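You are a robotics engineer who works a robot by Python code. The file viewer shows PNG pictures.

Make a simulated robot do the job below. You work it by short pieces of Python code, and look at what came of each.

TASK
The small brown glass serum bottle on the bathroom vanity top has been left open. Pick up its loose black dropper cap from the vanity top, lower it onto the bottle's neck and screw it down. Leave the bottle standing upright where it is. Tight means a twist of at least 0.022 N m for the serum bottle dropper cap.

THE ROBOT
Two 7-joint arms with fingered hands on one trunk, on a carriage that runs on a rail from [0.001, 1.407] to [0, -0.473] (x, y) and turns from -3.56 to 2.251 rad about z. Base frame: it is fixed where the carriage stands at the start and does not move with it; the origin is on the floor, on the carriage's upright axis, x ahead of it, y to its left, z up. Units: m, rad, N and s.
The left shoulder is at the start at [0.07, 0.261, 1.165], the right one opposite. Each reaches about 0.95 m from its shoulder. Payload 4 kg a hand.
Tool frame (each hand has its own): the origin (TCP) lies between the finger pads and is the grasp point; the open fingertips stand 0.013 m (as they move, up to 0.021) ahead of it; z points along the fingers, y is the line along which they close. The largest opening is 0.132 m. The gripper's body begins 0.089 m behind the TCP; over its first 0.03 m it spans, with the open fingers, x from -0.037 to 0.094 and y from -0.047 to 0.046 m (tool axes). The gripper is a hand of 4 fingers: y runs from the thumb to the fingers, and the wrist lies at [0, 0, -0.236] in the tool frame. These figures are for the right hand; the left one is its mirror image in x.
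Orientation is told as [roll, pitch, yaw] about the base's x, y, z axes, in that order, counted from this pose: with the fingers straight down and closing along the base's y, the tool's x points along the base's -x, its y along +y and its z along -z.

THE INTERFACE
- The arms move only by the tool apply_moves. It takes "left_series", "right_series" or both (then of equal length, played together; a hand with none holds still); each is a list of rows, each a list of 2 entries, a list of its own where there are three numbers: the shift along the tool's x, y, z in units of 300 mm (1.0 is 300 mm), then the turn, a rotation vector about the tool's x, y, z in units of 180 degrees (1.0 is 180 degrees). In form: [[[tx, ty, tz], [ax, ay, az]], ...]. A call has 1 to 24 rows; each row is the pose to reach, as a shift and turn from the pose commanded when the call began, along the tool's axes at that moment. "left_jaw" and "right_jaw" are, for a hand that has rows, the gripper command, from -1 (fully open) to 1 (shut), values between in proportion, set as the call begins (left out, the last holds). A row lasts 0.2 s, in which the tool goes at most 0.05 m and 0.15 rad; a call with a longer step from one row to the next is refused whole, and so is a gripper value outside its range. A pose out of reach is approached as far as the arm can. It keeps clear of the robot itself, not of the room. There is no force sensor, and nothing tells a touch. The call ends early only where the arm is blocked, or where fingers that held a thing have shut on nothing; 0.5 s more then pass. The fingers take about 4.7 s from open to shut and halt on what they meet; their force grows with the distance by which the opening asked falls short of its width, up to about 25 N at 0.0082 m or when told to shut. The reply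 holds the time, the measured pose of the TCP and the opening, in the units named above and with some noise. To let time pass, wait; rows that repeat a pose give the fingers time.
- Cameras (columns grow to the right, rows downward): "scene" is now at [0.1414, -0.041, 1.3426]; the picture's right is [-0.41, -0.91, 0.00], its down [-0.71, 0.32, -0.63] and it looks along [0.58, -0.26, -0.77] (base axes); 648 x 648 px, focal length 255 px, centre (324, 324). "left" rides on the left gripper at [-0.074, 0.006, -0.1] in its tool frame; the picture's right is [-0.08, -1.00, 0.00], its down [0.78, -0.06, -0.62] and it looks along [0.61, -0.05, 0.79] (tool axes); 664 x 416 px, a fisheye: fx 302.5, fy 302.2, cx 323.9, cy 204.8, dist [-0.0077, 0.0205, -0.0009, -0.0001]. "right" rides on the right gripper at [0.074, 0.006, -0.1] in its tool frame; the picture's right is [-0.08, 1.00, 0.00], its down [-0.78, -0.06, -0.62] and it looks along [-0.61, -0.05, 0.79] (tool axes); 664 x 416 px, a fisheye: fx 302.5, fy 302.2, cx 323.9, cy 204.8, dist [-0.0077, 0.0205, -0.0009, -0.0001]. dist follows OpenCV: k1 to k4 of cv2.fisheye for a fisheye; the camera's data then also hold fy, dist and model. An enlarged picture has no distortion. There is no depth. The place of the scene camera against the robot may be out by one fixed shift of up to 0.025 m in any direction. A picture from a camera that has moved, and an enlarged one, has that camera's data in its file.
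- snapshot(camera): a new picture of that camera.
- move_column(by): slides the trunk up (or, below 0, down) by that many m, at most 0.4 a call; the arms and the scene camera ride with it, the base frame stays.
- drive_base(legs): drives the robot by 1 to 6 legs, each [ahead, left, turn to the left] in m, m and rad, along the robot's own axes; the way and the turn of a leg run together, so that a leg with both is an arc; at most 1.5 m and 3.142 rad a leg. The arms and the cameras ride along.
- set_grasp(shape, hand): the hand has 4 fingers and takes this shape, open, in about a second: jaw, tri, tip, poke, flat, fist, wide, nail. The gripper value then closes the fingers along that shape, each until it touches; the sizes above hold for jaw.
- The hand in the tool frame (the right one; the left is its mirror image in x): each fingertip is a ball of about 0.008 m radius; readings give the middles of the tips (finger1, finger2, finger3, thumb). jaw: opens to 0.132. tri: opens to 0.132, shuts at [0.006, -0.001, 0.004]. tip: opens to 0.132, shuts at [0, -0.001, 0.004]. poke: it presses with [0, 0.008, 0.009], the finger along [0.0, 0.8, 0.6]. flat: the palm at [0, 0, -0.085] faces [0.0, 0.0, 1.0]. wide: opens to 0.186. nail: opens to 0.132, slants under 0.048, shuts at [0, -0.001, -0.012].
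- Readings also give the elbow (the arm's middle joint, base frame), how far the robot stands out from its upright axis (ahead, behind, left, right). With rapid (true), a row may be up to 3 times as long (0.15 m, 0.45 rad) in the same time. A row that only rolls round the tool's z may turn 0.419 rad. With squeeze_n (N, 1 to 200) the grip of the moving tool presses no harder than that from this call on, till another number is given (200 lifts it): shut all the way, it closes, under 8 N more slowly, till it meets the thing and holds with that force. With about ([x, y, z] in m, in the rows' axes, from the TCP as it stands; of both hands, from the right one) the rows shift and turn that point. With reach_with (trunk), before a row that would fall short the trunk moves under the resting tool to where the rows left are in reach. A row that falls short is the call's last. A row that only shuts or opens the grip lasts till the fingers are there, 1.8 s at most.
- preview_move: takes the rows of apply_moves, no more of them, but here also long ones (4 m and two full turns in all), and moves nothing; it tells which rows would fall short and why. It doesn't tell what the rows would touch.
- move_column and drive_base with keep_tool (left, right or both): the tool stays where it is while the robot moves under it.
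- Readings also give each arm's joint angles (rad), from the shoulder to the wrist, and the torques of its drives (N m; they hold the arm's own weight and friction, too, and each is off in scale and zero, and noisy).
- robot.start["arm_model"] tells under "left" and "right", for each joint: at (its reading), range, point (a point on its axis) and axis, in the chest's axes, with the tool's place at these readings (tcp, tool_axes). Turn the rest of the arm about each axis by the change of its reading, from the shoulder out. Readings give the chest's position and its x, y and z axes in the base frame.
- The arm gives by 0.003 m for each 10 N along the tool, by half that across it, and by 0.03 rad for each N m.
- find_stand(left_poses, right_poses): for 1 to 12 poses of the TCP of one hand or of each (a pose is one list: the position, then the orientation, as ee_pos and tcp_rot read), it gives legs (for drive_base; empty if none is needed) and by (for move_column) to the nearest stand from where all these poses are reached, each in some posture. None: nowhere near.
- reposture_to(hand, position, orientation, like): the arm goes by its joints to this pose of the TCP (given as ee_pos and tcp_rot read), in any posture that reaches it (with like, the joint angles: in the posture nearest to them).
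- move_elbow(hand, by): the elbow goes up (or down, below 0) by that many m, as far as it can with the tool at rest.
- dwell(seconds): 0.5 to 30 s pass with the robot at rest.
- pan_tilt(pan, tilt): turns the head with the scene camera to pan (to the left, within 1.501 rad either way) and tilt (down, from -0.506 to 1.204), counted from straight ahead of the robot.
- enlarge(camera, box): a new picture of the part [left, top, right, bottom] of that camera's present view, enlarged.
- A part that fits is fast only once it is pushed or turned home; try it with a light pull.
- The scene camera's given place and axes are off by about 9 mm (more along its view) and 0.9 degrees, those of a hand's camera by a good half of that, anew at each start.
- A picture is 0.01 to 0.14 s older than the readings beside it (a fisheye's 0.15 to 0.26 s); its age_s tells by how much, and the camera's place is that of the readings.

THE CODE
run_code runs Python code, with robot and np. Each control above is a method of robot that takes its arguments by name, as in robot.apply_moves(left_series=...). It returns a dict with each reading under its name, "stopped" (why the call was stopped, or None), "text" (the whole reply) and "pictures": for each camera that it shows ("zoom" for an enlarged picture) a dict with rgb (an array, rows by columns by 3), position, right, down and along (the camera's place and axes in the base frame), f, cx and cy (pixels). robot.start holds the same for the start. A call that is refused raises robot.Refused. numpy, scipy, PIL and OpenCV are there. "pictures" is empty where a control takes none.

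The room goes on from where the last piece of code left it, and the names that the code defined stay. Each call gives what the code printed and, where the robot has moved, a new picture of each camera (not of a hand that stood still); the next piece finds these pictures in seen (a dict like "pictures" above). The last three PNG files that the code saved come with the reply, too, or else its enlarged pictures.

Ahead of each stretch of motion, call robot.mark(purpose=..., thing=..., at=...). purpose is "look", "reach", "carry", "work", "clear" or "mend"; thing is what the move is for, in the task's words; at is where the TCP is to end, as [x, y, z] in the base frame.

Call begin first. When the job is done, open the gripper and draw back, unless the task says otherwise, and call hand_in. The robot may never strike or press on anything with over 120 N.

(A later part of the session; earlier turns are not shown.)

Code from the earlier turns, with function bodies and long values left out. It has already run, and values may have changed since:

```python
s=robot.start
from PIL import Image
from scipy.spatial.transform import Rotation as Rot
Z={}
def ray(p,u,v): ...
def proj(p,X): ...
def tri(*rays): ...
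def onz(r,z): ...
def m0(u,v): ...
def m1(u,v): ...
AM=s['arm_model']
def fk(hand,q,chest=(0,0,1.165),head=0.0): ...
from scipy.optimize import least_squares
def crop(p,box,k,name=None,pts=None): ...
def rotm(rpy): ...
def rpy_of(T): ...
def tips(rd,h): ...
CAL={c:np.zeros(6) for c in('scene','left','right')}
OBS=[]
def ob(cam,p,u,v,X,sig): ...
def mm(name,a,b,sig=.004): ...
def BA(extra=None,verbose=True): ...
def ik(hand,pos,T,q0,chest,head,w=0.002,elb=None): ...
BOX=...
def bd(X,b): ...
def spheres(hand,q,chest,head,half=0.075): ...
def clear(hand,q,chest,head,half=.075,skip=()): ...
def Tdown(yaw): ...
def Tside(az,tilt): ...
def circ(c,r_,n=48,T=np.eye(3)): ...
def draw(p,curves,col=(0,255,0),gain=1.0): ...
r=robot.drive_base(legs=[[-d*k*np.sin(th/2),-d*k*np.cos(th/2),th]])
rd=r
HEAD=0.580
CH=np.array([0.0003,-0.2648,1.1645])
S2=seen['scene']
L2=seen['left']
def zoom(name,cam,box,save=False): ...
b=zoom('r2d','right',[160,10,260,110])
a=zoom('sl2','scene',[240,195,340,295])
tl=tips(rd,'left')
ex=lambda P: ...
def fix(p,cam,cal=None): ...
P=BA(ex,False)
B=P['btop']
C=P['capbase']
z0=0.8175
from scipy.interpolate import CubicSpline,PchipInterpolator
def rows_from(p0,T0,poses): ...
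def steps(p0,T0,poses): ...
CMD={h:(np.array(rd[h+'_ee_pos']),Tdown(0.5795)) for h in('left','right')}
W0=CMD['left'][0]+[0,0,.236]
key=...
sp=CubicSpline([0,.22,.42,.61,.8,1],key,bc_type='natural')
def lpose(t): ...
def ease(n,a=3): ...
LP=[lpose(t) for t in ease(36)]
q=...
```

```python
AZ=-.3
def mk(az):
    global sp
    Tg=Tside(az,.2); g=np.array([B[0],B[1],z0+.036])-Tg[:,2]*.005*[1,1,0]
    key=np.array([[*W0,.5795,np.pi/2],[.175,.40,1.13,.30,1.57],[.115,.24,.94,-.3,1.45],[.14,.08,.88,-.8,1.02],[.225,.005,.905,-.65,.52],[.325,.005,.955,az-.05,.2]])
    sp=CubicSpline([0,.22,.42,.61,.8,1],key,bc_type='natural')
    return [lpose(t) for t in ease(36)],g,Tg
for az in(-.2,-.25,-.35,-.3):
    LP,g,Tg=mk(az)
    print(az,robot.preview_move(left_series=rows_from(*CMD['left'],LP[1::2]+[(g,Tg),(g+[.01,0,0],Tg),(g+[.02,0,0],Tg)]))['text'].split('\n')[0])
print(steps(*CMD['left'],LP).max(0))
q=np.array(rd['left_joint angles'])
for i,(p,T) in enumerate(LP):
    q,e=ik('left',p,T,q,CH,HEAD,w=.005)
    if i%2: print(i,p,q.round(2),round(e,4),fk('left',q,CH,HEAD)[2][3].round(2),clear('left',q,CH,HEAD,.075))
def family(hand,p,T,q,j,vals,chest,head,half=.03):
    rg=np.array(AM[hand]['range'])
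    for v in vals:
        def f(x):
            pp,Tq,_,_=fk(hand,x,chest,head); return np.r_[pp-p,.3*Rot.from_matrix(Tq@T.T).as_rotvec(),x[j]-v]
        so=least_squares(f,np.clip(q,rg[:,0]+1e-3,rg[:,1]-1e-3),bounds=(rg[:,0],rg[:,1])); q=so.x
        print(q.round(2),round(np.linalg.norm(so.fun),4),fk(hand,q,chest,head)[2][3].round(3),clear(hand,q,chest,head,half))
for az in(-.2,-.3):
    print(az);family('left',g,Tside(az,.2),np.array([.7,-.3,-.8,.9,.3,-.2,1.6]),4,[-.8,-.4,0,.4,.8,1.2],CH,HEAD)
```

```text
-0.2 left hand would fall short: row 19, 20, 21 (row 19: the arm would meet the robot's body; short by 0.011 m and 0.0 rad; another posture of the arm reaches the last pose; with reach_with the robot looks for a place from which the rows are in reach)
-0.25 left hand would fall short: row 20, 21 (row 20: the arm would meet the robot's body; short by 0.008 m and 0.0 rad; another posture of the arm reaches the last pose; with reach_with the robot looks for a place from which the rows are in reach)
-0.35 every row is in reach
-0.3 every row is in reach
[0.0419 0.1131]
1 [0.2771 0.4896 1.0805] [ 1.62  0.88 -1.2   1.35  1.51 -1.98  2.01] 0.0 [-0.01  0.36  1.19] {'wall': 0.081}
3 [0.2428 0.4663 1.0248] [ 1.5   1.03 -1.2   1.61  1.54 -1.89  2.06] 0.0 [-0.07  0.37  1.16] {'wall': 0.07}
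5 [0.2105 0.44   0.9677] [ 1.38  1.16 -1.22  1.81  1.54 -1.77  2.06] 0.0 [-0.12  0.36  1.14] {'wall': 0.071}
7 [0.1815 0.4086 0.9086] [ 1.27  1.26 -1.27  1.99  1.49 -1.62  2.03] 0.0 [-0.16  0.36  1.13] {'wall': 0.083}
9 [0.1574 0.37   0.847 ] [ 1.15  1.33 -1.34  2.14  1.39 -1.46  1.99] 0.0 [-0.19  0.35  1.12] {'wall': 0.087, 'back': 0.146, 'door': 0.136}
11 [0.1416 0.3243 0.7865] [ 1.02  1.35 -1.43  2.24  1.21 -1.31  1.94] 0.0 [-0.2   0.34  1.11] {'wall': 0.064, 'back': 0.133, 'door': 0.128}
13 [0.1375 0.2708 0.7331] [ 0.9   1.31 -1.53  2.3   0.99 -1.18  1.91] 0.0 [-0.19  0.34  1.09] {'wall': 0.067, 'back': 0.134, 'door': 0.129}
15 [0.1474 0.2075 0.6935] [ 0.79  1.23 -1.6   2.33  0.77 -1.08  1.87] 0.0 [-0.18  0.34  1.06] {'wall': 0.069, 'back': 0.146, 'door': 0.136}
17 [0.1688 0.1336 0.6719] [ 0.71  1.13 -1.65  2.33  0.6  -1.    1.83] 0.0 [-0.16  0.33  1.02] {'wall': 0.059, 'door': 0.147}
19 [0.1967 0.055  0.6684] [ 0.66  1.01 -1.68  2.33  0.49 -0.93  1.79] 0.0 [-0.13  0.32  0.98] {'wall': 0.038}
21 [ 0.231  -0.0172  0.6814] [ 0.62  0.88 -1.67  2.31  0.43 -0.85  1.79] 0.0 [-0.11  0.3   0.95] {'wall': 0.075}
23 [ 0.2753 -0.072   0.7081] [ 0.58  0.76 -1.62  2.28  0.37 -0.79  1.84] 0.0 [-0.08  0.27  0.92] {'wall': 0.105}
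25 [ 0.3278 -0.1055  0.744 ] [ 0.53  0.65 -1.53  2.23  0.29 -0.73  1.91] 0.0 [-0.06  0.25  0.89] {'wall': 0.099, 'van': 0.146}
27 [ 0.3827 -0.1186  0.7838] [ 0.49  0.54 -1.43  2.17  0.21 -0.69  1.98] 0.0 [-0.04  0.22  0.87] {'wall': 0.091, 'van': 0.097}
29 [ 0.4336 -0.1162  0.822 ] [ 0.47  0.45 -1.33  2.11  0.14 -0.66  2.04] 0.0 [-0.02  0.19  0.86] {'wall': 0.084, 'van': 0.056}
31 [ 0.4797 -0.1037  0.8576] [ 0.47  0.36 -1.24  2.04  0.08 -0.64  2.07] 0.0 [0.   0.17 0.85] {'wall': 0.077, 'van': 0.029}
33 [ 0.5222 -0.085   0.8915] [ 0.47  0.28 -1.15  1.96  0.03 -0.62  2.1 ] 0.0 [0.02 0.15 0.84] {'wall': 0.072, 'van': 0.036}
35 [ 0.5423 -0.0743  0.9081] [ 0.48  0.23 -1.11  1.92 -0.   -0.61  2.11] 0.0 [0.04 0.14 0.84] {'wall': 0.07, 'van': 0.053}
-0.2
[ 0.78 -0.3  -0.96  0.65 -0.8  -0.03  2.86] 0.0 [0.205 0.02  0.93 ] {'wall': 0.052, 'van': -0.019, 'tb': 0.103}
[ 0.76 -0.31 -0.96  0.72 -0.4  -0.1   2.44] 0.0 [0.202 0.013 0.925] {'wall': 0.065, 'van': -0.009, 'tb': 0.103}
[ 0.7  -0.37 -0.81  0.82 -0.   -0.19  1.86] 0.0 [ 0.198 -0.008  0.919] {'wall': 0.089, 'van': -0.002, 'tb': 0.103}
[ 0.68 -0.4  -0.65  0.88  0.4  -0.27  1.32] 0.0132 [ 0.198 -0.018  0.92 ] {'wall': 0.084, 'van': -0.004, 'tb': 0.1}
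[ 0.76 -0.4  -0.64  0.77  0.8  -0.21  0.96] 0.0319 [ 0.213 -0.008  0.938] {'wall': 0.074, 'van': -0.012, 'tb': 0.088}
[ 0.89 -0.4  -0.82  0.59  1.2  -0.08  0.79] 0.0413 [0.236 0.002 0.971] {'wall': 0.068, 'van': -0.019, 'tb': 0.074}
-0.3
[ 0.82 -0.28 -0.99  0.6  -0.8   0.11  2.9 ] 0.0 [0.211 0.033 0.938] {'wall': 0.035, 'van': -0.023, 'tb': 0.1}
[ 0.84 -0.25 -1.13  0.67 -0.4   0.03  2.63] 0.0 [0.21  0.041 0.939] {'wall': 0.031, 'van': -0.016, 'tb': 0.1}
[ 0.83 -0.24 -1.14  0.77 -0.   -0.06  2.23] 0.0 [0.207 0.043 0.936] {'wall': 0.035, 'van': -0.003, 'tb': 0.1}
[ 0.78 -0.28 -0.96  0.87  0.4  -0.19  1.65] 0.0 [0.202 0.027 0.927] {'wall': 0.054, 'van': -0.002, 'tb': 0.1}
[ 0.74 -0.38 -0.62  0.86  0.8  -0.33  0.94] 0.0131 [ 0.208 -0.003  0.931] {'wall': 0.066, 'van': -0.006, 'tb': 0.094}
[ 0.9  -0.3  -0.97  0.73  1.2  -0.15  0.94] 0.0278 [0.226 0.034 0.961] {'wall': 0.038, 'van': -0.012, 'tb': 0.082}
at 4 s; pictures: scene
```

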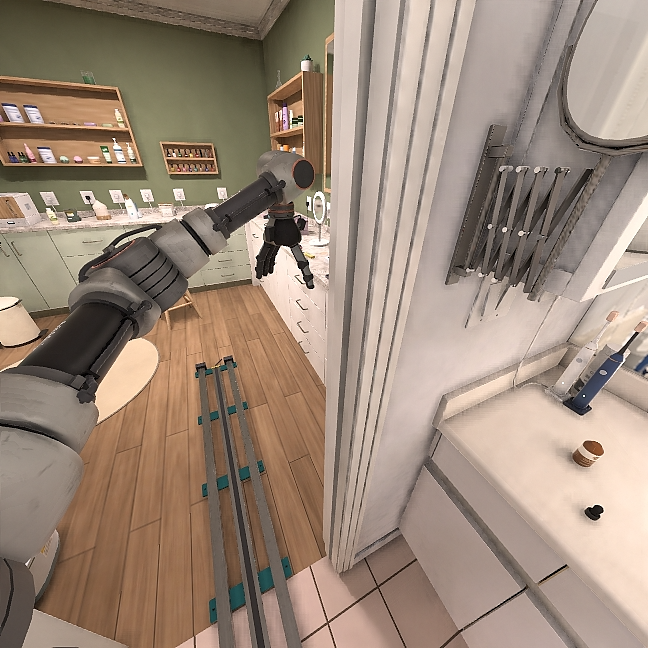

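```python
key=np.array([[*W0,.5795,np.pi/2],[.175,.40,1.13,.30,1.57],[.11,.24,.95,-.3,1.47],[.13,.08,.89,-.8,1.06],[.21,.005,.91,-.65,.56],[.30,.01,.96,-.33,.25]])
sp=CubicSpline([0,.22,.42,.61,.8,1],key,bc_type='natural')
t1=ease(22)*.62; t2=.62+ease(17)*.38
LP1=[lpose(t) for t in t1]; LP2=[lpose(t) for t in t2]
YAW=np.radians(298)
pr0=CMD['right'][0]; pr1=np.array([C[0],C[1],z0+.085])
def rpose(u):
    uz=u**1.5; uy=1-(1-u)**1.3
    return np.array([pr0[0]+(pr1[0]-pr0[0])*u,pr0[1]+(pr1[1]-pr0[1])*u,pr0[2]+(pr1[2]-pr0[2])*u]),Tdown(.5795+(YAW-.5795)*u)
RP1=[rpose(u) for u in ease(22)*.57]; RP2=[rpose(u) for u in .57+ease(17)*.43]
print(steps(*CMD['left'],LP1+LP2).max(0),steps(*CMD['right'],RP1+RP2).max(0))
q=np.array(rd['left_joint angles']);qr=np.array(rd['right_joint angles']); cl=[]
for (p,T),(p2,T2) in zip(LP1+LP2,RP1+RP2):
    q,e=ik('left',p,T,q,CH,HEAD,w=.005); qr,e=ik('right',p2,T2,qr,CH,HEAD,w=.005)
    cl.append((min(clear('left',q,CH,HEAD).values()),min(list(clear('right',qr,CH,HEAD).values())+[.15])))
print(np.array(cl).T,qr,LP2[-1][0])
Tg=Tside(-.3,.25); g=np.array([B[0]-.005,B[1]+.0015,z0+.036])
Ls=(LP1+LP2)[2::3]; Rs=(RP1+RP2)[2::3]
Rs+=[(C+[0,0,.014],Tdown(YAW)),(C+[0,0,.1],Tdown(YAW)),(B+[0,0,.035],Tdown(YAW)),(B+[0,0,.012],Tdown(YAW)),(B+[0,0,.012],Tdown(YAW+.1))]+[(B+[0,0,.012],Tdown(np.radians(a))) for a in(200,110,20)]
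Ls+=[Ls[-1]]*2+[(g,Tg)]*6
print(robot.preview_move(left_series=rows_from(*CMD['left'],Ls),right_series=rows_from(*CMD['right'],Rs))['text'])
```

```text
[0.0432 0.1171] [0.0084 0.1325]
[[0.087 0.081 0.073 0.069 0.069 0.072 0.078 0.086 0.097 0.081 0.069 0.066 0.071 0.075 0.077 0.077 0.074 0.057 0.046 0.063 0.071 0.078 0.084 0.097 0.116 0.113
  0.11  0.107 0.103 0.099 0.093 0.077 0.064 0.058 0.044 0.037 0.038 0.043 0.047]
 [0.15  0.15  0.15  0.15  0.15  0.15  0.15  0.15  0.15  0.15  0.15  0.15  0.15  0.15  0.15  0.15  0.15  0.15  0.15  0.146 0.143 0.142 0.14  0.137 0.133 0.128
  0.124 0.12  0.116 0.112 0.109 0.107 0.101 0.094 0.087 0.08  0.073 0.068 0.065]] [ 1.4928  0.6891 -1.5111  1.3235 -1.6317  1.5658 -2.4173] [ 0.5163 -0.0641  0.9016]
right hand would fall short: row 9, 10, 11, 12, 13, 14, 15, 16, 17, 18, 19 (row 9: joint 3, 7 at its end (1 is at the shoulder); short by 0.01 m and 2.112 rad; another posture of the arm reaches the last pose; with reach_with the robot looks for a place from which the rows are in reach)
left fingertips at the last pose, as now bent (base frame): [[0.793, -0.001, 0.875], [0.788, 0.0, 0.853], [0.782, 0.002, 0.83], [0.743, -0.143, 0.853]]
right fingertips at the last pose, as now bent (base frame): [[0.72, -0.009, 0.884], [0.742, -0.001, 0.884], [0.763, 0.006, 0.884], [0.793, -0.141, 0.885]]
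at 4 s; pictures: scene
```

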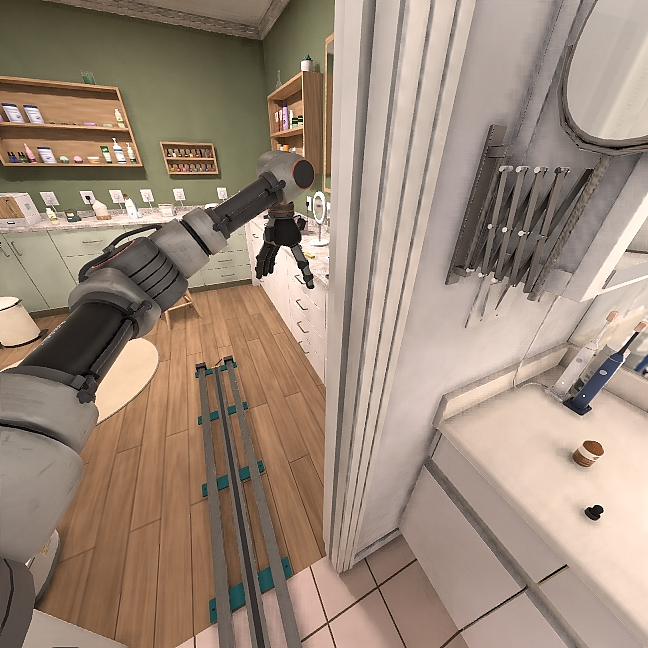

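```python
def rows_from(p0,T0,poses):
    out=[];prev=np.zeros(3)
    for p,T in poses:
        v=Rot.from_matrix(T0.T@T).as_rotvec(); n=np.linalg.norm(v)
        if n>1e-6: v=min([v+k*2*np.pi*v/n for k in(-1,0,1)],key=lambda w:np.linalg.norm(w-prev))
        prev=v; out.append([list(map(float,T0.T@(p-p0)/.3)),list(map(float,v/np.pi))])
    return out
print(robot.preview_move(left_series=rows_from(*CMD['left'],Ls),right_series=rows_from(*CMD['right'],Rs))['text'])
```

```text
every row is in reach
left fingertips at the last pose, as now bent (base frame): [[0.793, -0.001, 0.875], [0.788, 0.0, 0.853], [0.782, 0.002, 0.83], [0.743, -0.143, 0.853]]
right fingertips at the last pose, as now bent (base frame): [[0.72, -0.009, 0.884], [0.742, -0.001, 0.884], [0.763, 0.006, 0.884], [0.793, -0.141, 0.885]]
at 4 s; pictures: scene
```

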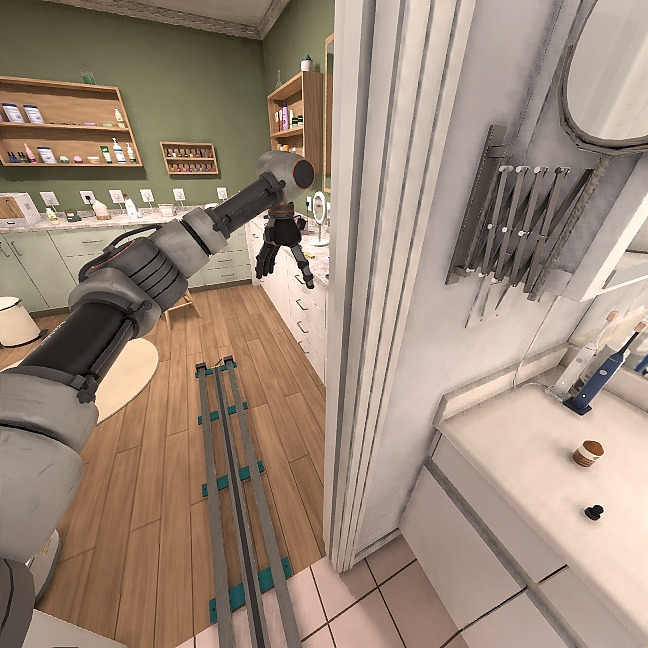

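```python
LOG=[]
def jaw(w): return float(1-2*w/.132)
def go(left=None,right=None,show=True,**kw):
    global rd
    for h,ps in(('left',left),('right',right)):
        if ps is not None: kw[h+'_series']=rows_from(*CMD[h],ps)
    rd=robot.apply_moves(**kw); LOG.append(rd)
    for h,ps in(('left',left),('right',right)):
        if ps is not None: CMD[h]=ps[-1]
    if show: status()
    return rd
def status():
    print('t',rd['time_s'],'stopped',rd['stopped'],'chest',rd['chest position'],[k for k in rd if k not in s],list(rd['pictures']))
    for h in('left','right'):
        p=np.array(rd[h+'_ee_pos']);T=rotm(rd[h+'_tcp_rot'])
        print(h,p,'err',p-CMD[h][0],Rot.from_matrix(T@CMD[h][1].T).as_rotvec(),'w',rd[h+'_gripper_width'],'\n   q',rd[h+'_joint angles'],'tq',rd[h+'_joint torques'],'elbow',rd[h+'_elbow'],'\n   tips',rd[h+'_fingertips'])
robot.mark(purpose='reach',thing='black dropper cap (right hand) and serum bottle (left hand)',at=[float(x) for x in pr1])
go(LP1,RP1,right_jaw=jaw(.045))
```

```text
t 9.1 stopped None chest [0.0003, -0.2642, 1.1647] ["left joints allow a turn about the tool's z of", "right joints allow a turn about the tool's z of"] []
left [ 0.2136 -0.0156  0.6875] err [-0.0032 -0.0017  0.0005] [0.0006 0.0054 0.0049] w 0.1318 
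   q [0.698, 0.904, -1.777, 2.356, 0.391, -0.878, 1.868] tq [7.93, 4.32, 2.62, 7.75, -1.52, 0.76, 0.01] elbow [-0.1021, 0.305, 0.9652] 
   tips [[-0.0225, 0.0737, 0.005], [0.0001, 0.0743, 0.005], [0.0233, 0.0742, 0.0051], [-0.0002, -0.0763, 0.0034]]
right [ 0.6638 -0.202   1.0077] err [ 0.0002 -0.0003 -0.0015] [-0.002  -0.0001  0.0024] w 0.0453 
   q [1.728, 0.857, -1.595, 1.44, -1.48, 1.677, -0.478] tq [17.9, -2.32, 8.51, -0.58, 0.7, 0.07, 0.17] elbow [0.5693, -0.5171, 1.2047] 
   tips [[0.0238, 0.0299, 0.005], [0.0003, 0.0299, 0.0057], [-0.0228, 0.0302, 0.005], [-0.0008, -0.0323, 0.0034]]
at 9 s; pictures: scene, right, left
```

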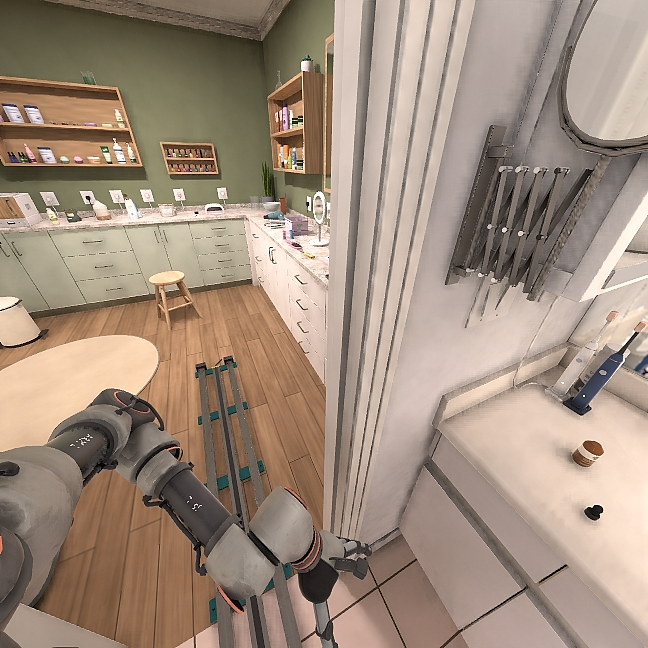

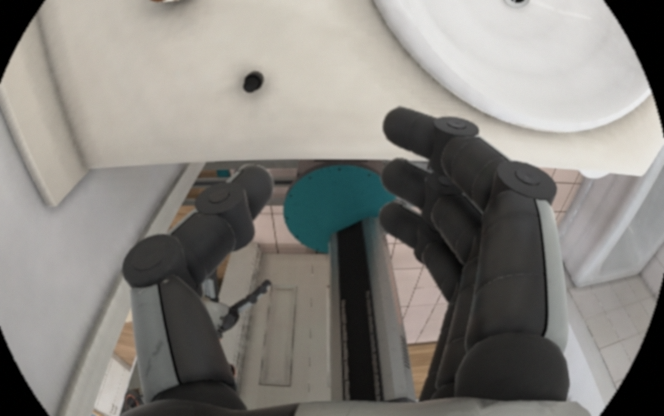

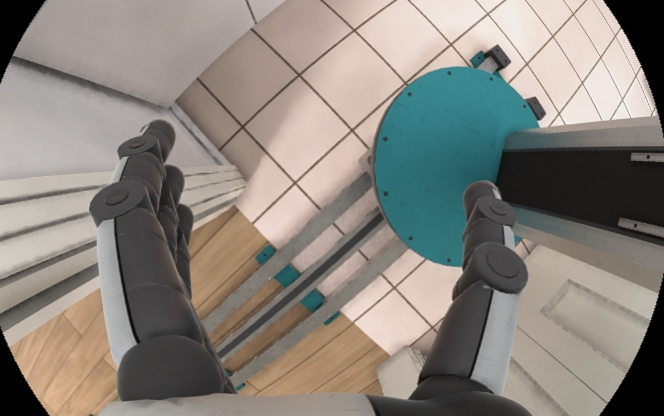

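```python
R3=seen['right']; rd3=rd; tp3=tips(rd,'right')
a=zoom('r3c','right',[215,45,290,120]); b=zoom('r3t','right',[220,70,450,300])
cc=[circ(C,.0095),circ(C+[0,0,.010],.0095),circ(P['ctop'],.003)]
def ball(p,X,r_=.008):
    d=X-p['position']; L=np.linalg.norm(d); d=d/L; u=np.cross(d,p['down']);u/=np.linalg.norm(u)
    return circ(X-d*r_**2/L,r_*np.sqrt(1-r_**2/L**2),T=np.stack([u,np.cross(d,u)],1))
fb=fix(b,'right')
Image.fromarray(np.hstack([draw(fix(a,'right'),cc,gain=.6),draw(fb,[ball(fb,X) for X in tp3],gain=.7)])).save('a.png')
print(proj(fix(a,'right'),[C,P['ctop']]),proj(fb,tp3))
for uv in[(100,168),(200,162),(330,160)]: print(onz(ray(fix(R3,'right'),*uv),z0))
for uv in[(440,432),(540,528),(640,626)]: print(onz(ray(fix(S2,'scene'),*uv),z0))
print(rd['text'])
```

```text
[[368.1086 333.2327]
 [324.4193 395.6195]] [[496.1367 166.1151]
 [482.6945 303.994 ]
 [475.3564 415.3952]
 [104.6087 340.8612]]
[0.5657 0.1021 0.8175]
[ 0.5659 -0.0567  0.8175]
[ 0.5651 -0.2087  0.8175]
[0.5362 0.1126 0.8175]
[ 0.5513 -0.1055  0.8175]
[ 0.5577 -0.2345  0.8175]
time_s: 9.1
left_ee_pos: [0.2136, -0.0156, 0.6875]
left_tcp_rot: [-0.004, -0.534, -0.801]
left_gripper_width: 0.1318
left_shape: jaw
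left_fingertips: [[-0.0225, 0.0737, 0.005], [0.0001, 0.0743, 0.005], [0.0233, 0.0742, 0.0051], [-0.0002, -0.0763, 0.0034]]
left_joint angles: [0.698, 0.904, -1.777, 2.356, 0.391, -0.878, 1.868]
left_joint torques: [7.93, 4.32, 2.62, 7.75, -1.52, 0.76, 0.01]
left_elbow: [-0.1021, 0.305, 0.9652]
right_ee_pos: [0.6638, -0.202, 1.0077]
right_tcp_rot: [0.002, 0.0, -3.067]
right_gripper_width: 0.0453
right_shape: jaw
right_fingertips: [[0.0238, 0.0299, 0.005], [0.0003, 0.0299, 0.0057], [-0.0228, 0.0302, 0.005], [-0.0008, -0.0323, 0.0034]]
right_joint angles: [1.728, 0.857, -1.595, 1.44, -1.48, 1.677, -0.478]
right_joint torques: [17.9, -2.32, 8.51, -0.58, 0.7, 0.07, 0.17]
right_elbow: [0.5693, -0.5171, 1.2047]
left joints allow a turn about the tool's z of: [5.585, -2.443]
right joints allow a turn about the tool's z of: [3.491, -2.443]
trunk travel left (down, up): [-0.642, 0.298]
robot x, y, heading: [-0.0004, -0.2652, 0.582]
stands out: [1.134, 0.332, 1.64, 0.593]
chest position: [0.0003, -0.2642, 1.1647]
chest axes: [[0.8364, 0.5481, 0.0], [-0.5481, 0.8364, 0.0002], [0.0001, -0.0002, 1.0]]
head pan, tilt: [0.55, 0.552]
at 9 s; pictures: a.png
```

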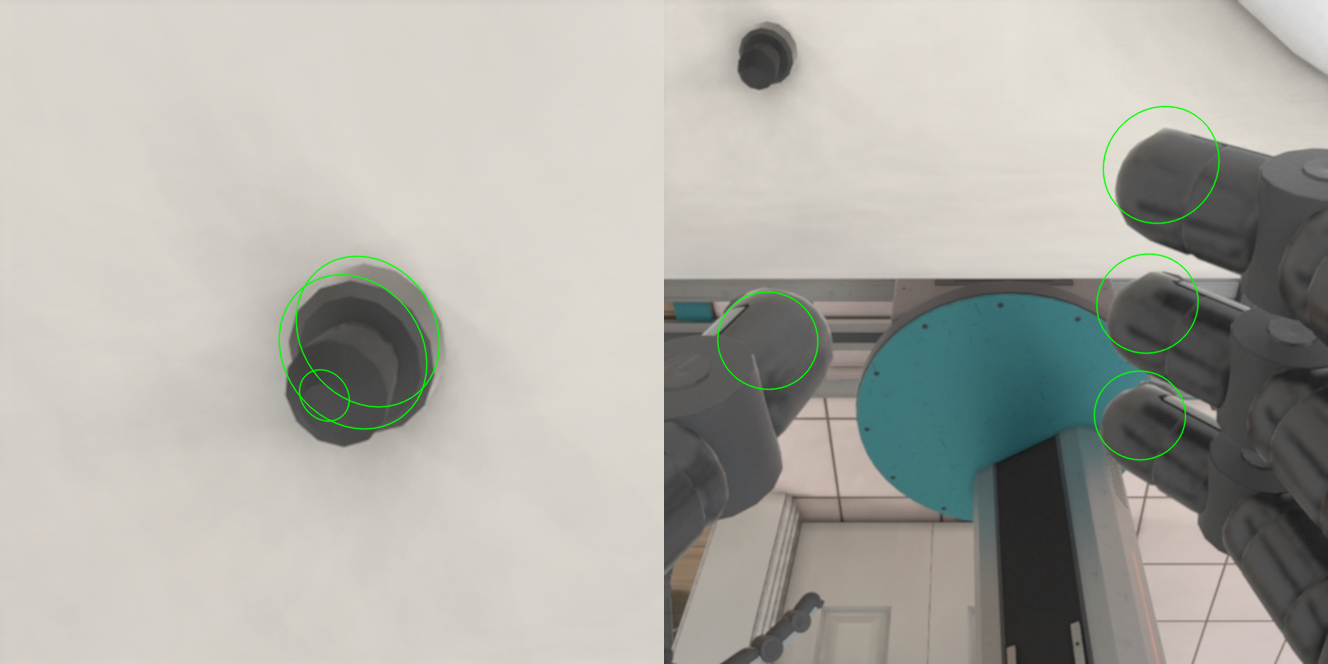

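```python
go(LP2,RP2)
```

```text
t 13.0 stopped None chest [0.0001, -0.264, 1.1645] ["left joints allow a turn about the tool's z of", "right joints allow a turn about the tool's z of"] []
left [ 0.5164 -0.0647  0.9034] err [ 0.0001 -0.0006  0.0018] [-0.0028  0.0018 -0.0056] w 0.1318 
   q [0.52, 0.326, -1.192, 1.997, -0.052, -0.665, 2.248] tq [12.71, -3.7, 3.35, 7.98, -1.5, 1.01, 0.01] elbow [0.0262, 0.1728, 0.8572] 
   tips [[-0.0225, 0.0737, 0.005], [0.0001, 0.0743, 0.005], [0.0233, 0.0742, 0.0051], [-0.0002, -0.0763, 0.0034]]
right [ 0.6613 -0.1351  0.902 ] err [ 0.0018 -0.0016 -0.0005] [-0.0046  0.0044  0.0021] w 0.0453 
   q [1.552, 0.689, -1.614, 1.316, -1.569, 1.517, -2.424] tq [20.42, -0.12, 8.32, 0.59, 0.7, -0.1, 0.15] elbow [0.5772, -0.4545, 1.1569] 
   tips [[0.0238, 0.0299, 0.005], [0.0003, 0.0299, 0.0057], [-0.0228, 0.0302, 0.005], [-0.0008, -0.0323, 0.0034]]
at 13 s; pictures: scene, right, left
```

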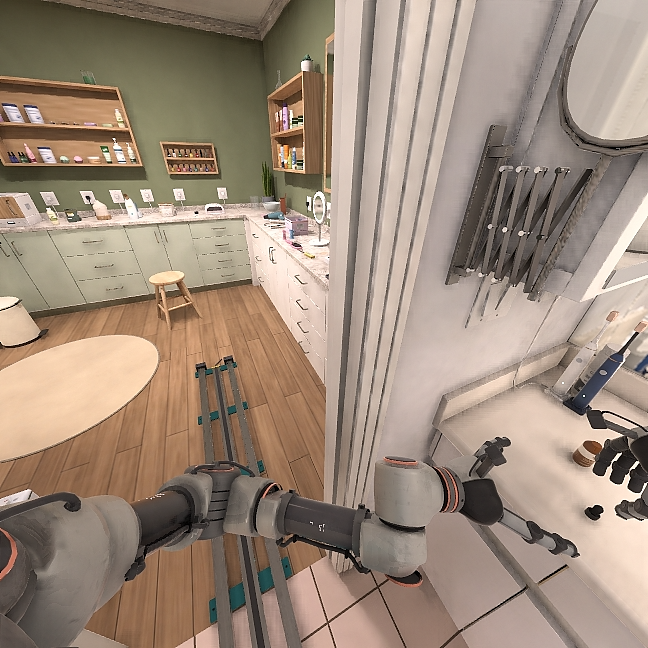

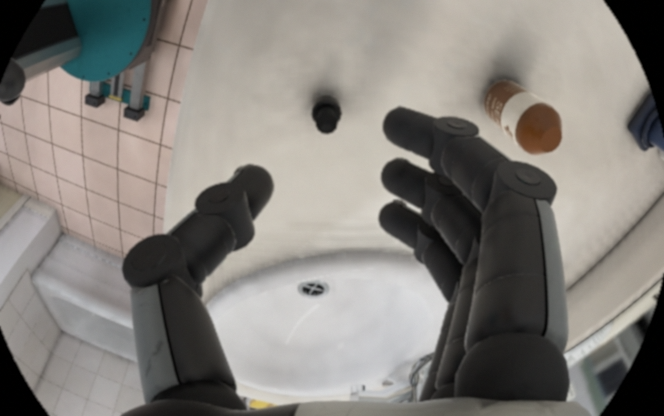

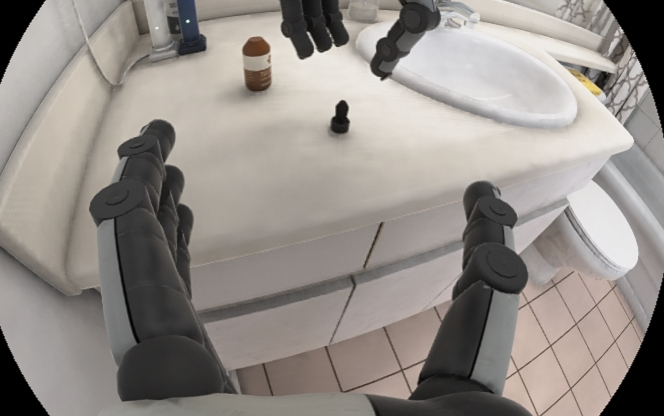

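```python
R4=seen['right'];L4=seen['left'];S4=seen['scene']; rd4=rd; tp4=tips(rd,'right')
a=zoom('r4c','right',[290,78,364,152]); b=zoom('r4b','right',[475,70,570,165])
c=zoom('l4c','left',[275,10,405,140]); d=zoom('l4b','left',[220,25,296,101]); e=zoom('s4','scene',[568,440,648,528])
def capc(C,T=np.eye(3)): return [circ(C,.0095,T=T),circ(C+T[:,2]*.009,.0095,T=T),circ(C+T[:,2]*.0306,.003,T=T)]
def botc(B): return [circ(B,.0078),circ(B-[0,0,.0135],.016),circ(B-[0,0,.057],.016)]
def ov(p,cam,curves=(),balls=(),gain=.6):
    f=fix(p,cam); return draw(f,list(curves)+[ball(f,X) for X in balls],gain=gain)
def sv(name,*ims):
    h=max(i.shape[0] for i in ims); Image.fromarray(np.hstack([np.pad(i,((0,h-i.shape[0]),(0,0),(0,0))) for i in ims])).save(name)
sv('a.png',ov(a,'right',capc(C)),ov(b,'right',botc(B),gain=1))
sv('b.png',ov(c,'left',capc(C),tp4),ov(d,'left',botc(B),gain=1))
sv('c.png',ov(e,'scene',capc(C),tp4))
for k,cam,X in(('r4c','right',[C,P['ctop']]),('r4b','right',B),('l4c','left',[C,P['ctop'],*tp4]),('l4b','left',B),('s4','scene',[C,P['ctop'],*tp4])): print(k,proj(fix(Z[k],cam),X).round(1).tolist())
print(R4['position'],a['position'],np.array(rd['right_ee_pos'])+rotm(rd['right_tcp_rot'])@[.074,.006,-.1],fk('right',rd['right_joint angles'],CH,HEAD)[0])
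```

```text
r4c [[289.0, 279.5], [287.9, 453.8]]
r4b [424.8, 449.2]
l4c [[321.6, 599.4], [340.0, 485.9], [179.7, 231.7], [262.9, 204.8], [336.8, 173.2], [514.9, 308.3]]
l4b [339.5, 132.5]
s4 [[225.6, 550.4], [302.0, 497.3], [281.2, 232.3], [410.1, 294.2], [546.9, 354.1], [475.7, 531.5]]
[ 0.6327 -0.0667  1.0023] [ 0.6327 -0.0667  1.0023] [ 0.6321 -0.0665  1.0018] [ 0.661  -0.1345  0.9023]
at 13 s; pictures: a.png, b.png, c.png
```

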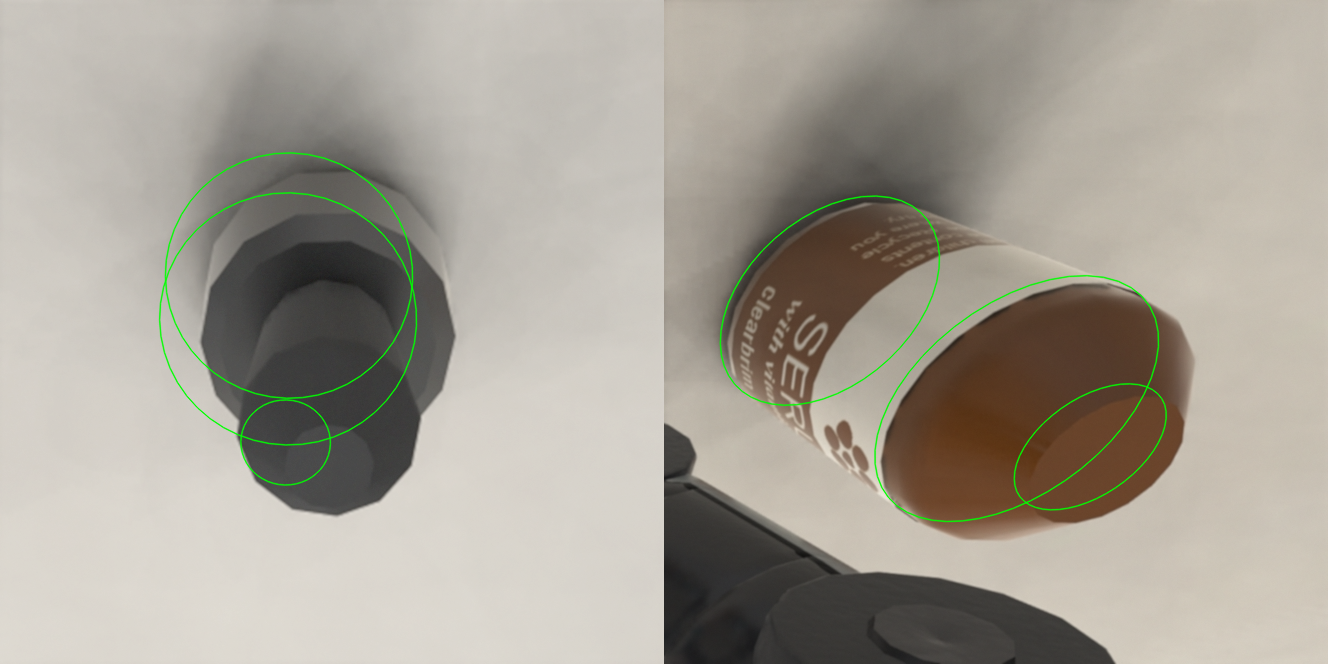

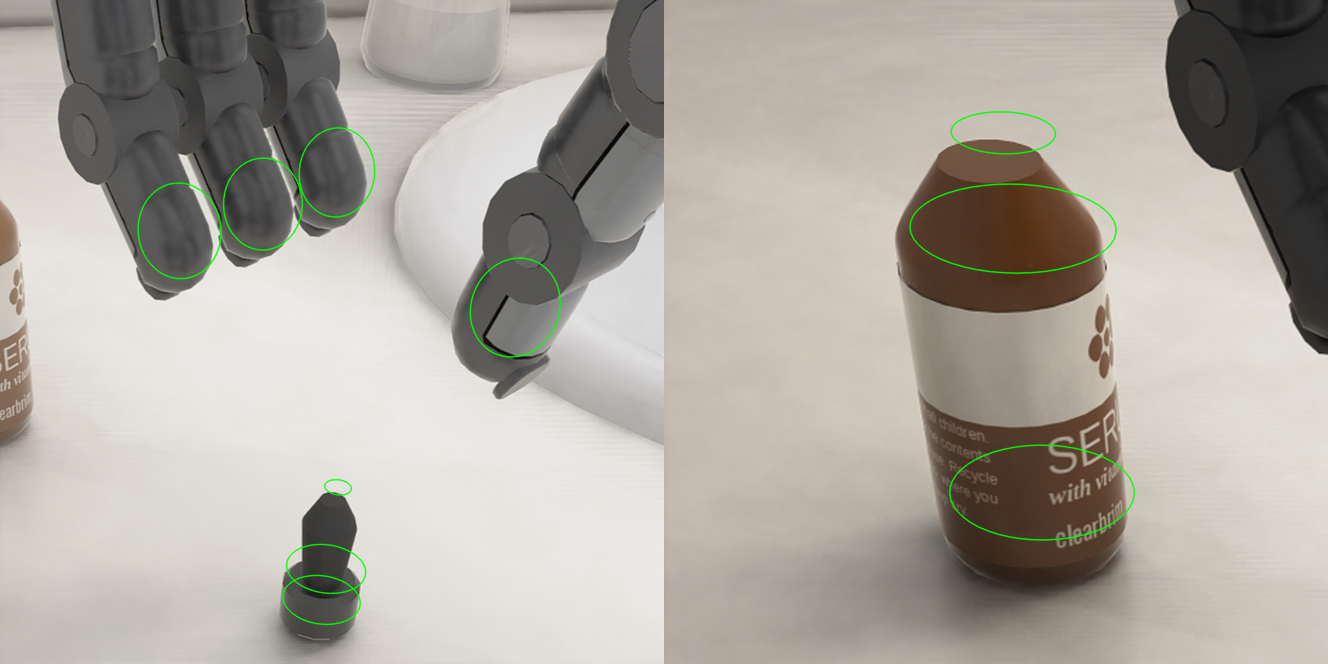

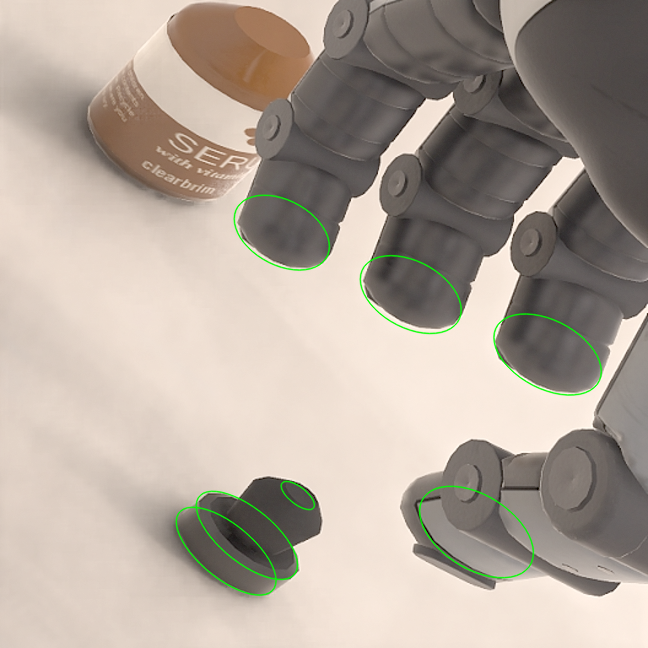

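```python
OBS[:]=[o for o in OBS if isinstance(o[4],str) or o[0]=='scene']
OBS[:]=[o for o in OBS if not(isinstance(o[4],str) and (o[4] in('seam','cornerR','rod','sw','cab') or o[1] is Z['r0']))]
for uv,X in zip([(510,187),(495,319),(484,430),(111,345)],tp3): ob('right',Z['r3t'],*uv,X,.006)
for uv,X in zip([(172,245),(255,215),(329,185),(504,326)],tp4): ob('left',Z['l4c'],*uv,X,.003)
for uv,X in zip([(283,230),(412,290),(548,351),(466,527)],tp4): ob('scene',Z['s4'],*uv,X,.002)
ob('left',Z['l4c'],334,501,'ctop',.002); ob('left',Z['l4c'],317,615,'capbase',.003); ob('left',Z['l4c'],321,584,'collar',.003); ob('left',Z['l4b'],326,161,'btop',.002)
ob('right',Z['r4c'],329,468,'ctop',.003); ob('right',Z['r4c'],328,338,'collar',.003); ob('right',Z['r4c'],329,296,'capbase',.003); ob('right',Z['r4b'],445,459,'btop',.003)
ob('right',Z['r3c'],331,402,'ctop',.002); ob('right',Z['r3c'],361,358,'collar',.002)
ob('scene',Z['sc1'],315,337,'collar',.0015); ob('scene',Z['sc2'],321,338,'collar',.0015)
ob('right',R4,313,288.5,'drain',.004); ob('left',L4,188,22,'led1',.004)
ex=lambda P:np.r_[(P['ctop']-P['capbase'])[:2]/0.0002,(P['collar']-P['capbase'])[:2]/0.0002]
P=BA(ex); B=P['btop'];C=P['capbase']
sv('a.png',ov(a,'right',capc(C)),ov(Z['r3t'],'right',[],tp3))
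sv('b.png',ov(c,'left',capc(C),tp4),ov(d,'left',botc(B),gain=1))
```

```text
cost 29.32549462484543 {'scene': array([ 0.0016,  0.002 ,  0.0166, -0.0208,  0.0027, -0.0107]), 'left': array([ 0.001 , -0.0003, -0.0039,  0.0007, -0.0017,  0.0031]), 'right': array([-0.0033,  0.0016,  0.0027, -0.009 ,  0.0067,  0.0011]), 'shift': array([ 0.015 ,  0.008 , -0.0016])}
btop [ 0.7681 -0.0695  0.8755] [0.001  0.0005 0.0009]
capbase [ 0.6603 -0.1335  0.8158] [0.0003 0.0003 0.001 ]
collar [ 0.6603 -0.1334  0.8254] [0.0004 0.0003 0.0009]
ctop [ 0.6603 -0.1336  0.8472] [0.0003 0.0003 0.0007]
drain [ 0.7842 -0.4655  0.7017] [0.0015 0.0013 0.0027]
led1 [0.9201 0.0154 0.8643] [0.0069 0.0012 0.0039]
led2 [0.9237 0.0634 0.8628] [0.0162 0.0016 0.0106]
[0.3 0.4 0.5 0.3 2.1 0.9 0.4 0.6 0.4 0.8 0.5 0.5 0.8 0.6 0.1 0.1 0.1 0.2 0.2 0.5 2.3 0.9 0.4 0.6 0.3 0.3 0.5 1.2 0.5 1.  2.2 0.2 0.7 0.5 1.4 0.4 0.7 0.5 1.2
 1.  0.5 0.5 0.2 0.7 1.1 1.  0.5 0.3 1.4 0.5 0.3 1.1 0.3]
at 13 s; pictures: a.png, b.png
```

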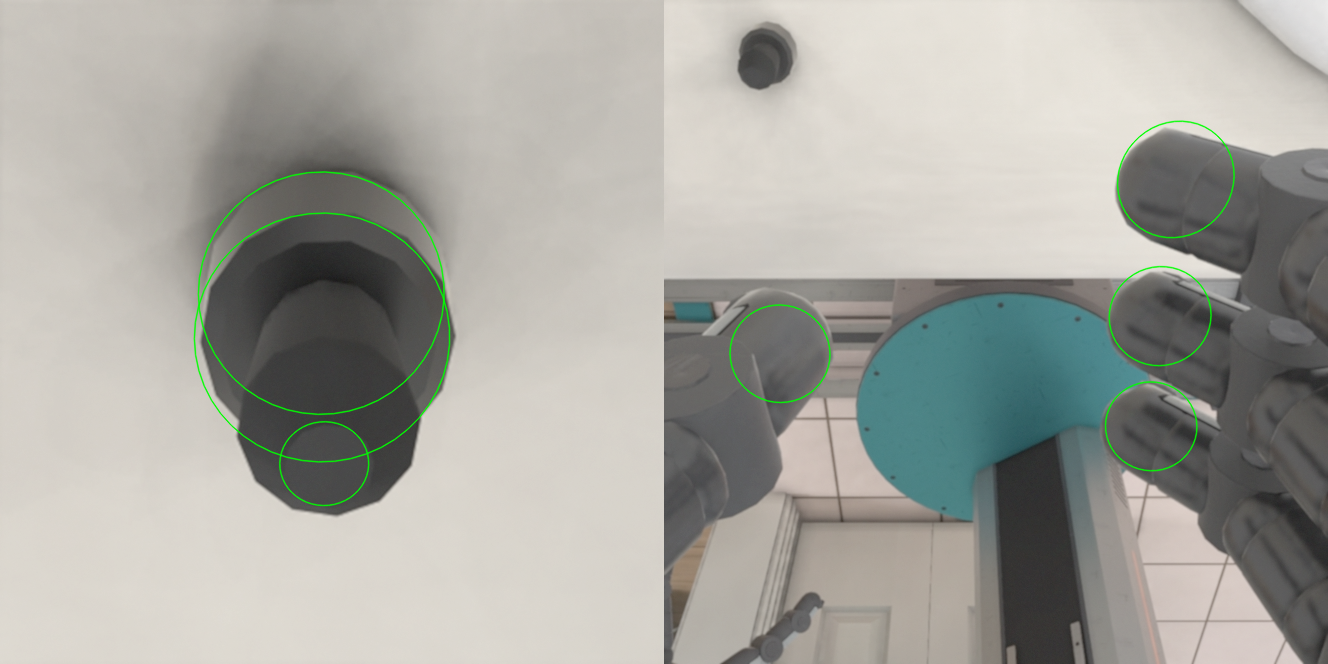

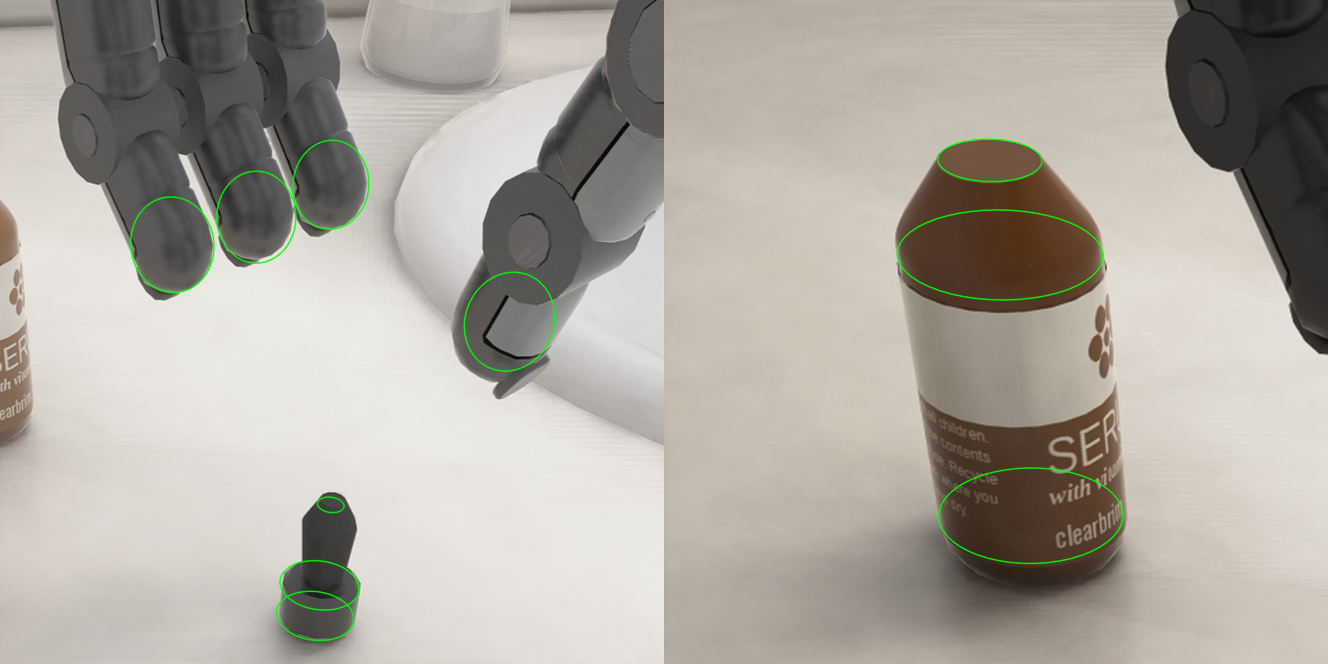

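```python
z0=0.8158
from scipy.spatial.transform import Slerp
def line(h,p,T=None,n=8,a=3):
    p0,T0=CMD[h]; T=T0 if T is None else T; v=Rot.from_matrix(T0.T@T).as_rotvec()
    return [(p0+(np.array(p)-p0)*u,T0@Rot.from_rotvec(v*u).as_matrix()) for u in ease(n,a)]
tg=np.array([C[0]-.0005,C[1]+.0005,z0+.017])
robot.mark(purpose='reach',thing='black dropper cap',at=[float(x) for x in tg])
robot.pan_tilt(pan=-0.3,tilt=0.65)
go(right=line('right',tg,n=8))
def look(name,cam,X,half):
    p=robot.snapshot(camera=cam)['pictures'][cam]; u,v=proj(fix(p,cam),X); H,W=p['rgb'].shape[:2]
    u=np.clip(u,half,W-half);v=np.clip(v,half,H-half)
    return zoom(name,cam,[u-half,v-half,u+half,v+half])
tp5=tips(rd,'right'); print(tp5)
a=look('l5','left',C+[0,0,.012],55); b=look('r5','right',C+[0,0,.012],105); c=look('s5','scene',C+[0,0,.012],22)
sv('a.png',ov(a,'left',capc(C),tp5),ov(b,'right',capc(C),tp5)); sv('b.png',ov(a,'left'),ov(c,'scene'))
```

```text
t 16.5 stopped None chest [0.0002, -0.264, 1.165] ["right joints allow a turn about the tool's z of"] []
left [ 0.5163 -0.0649  0.9033] err [-0.     -0.0008  0.0017] [-0.0023  0.0016 -0.0037] w 0.1318 
   q [0.518, 0.326, -1.19, 1.997, -0.054, -0.663, 2.248] tq [12.79, -3.35, 3.06, 8.43, -1.5, 0.94, 0.03] elbow [0.0262, 0.1728, 0.8572] 
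   tips [[-0.0225, 0.0737, 0.005], [0.0001, 0.0743, 0.005], [0.0233, 0.0742, 0.0051], [-0.0002, -0.0763, 0.0034]]
right [ 0.6605 -0.1336  0.8342] err [ 0.0007 -0.0006  0.0014] [-0.005   0.003   0.0011] w 0.0453 
   q [1.464, 0.67, -1.665, 1.279, -1.604, 1.396, -2.433] tq [19.98, -0.26, 8.56, 0.38, 0.65, -0.09, 0.06] elbow [0.5769, -0.4461, 1.1286] 
   tips [[0.0238, 0.0299, 0.005], [0.0003, 0.0299, 0.0057], [-0.0228, 0.0302, 0.005], [-0.0008, -0.0323, 0.0034]]
[[ 0.6757 -0.0986  0.829 ]
 [ 0.6867 -0.1193  0.8283]
 [ 0.6979 -0.1395  0.8291]
 [ 0.6324 -0.1495  0.831 ]]
at 16 s; pictures: scene, right, a.png, b.png
```

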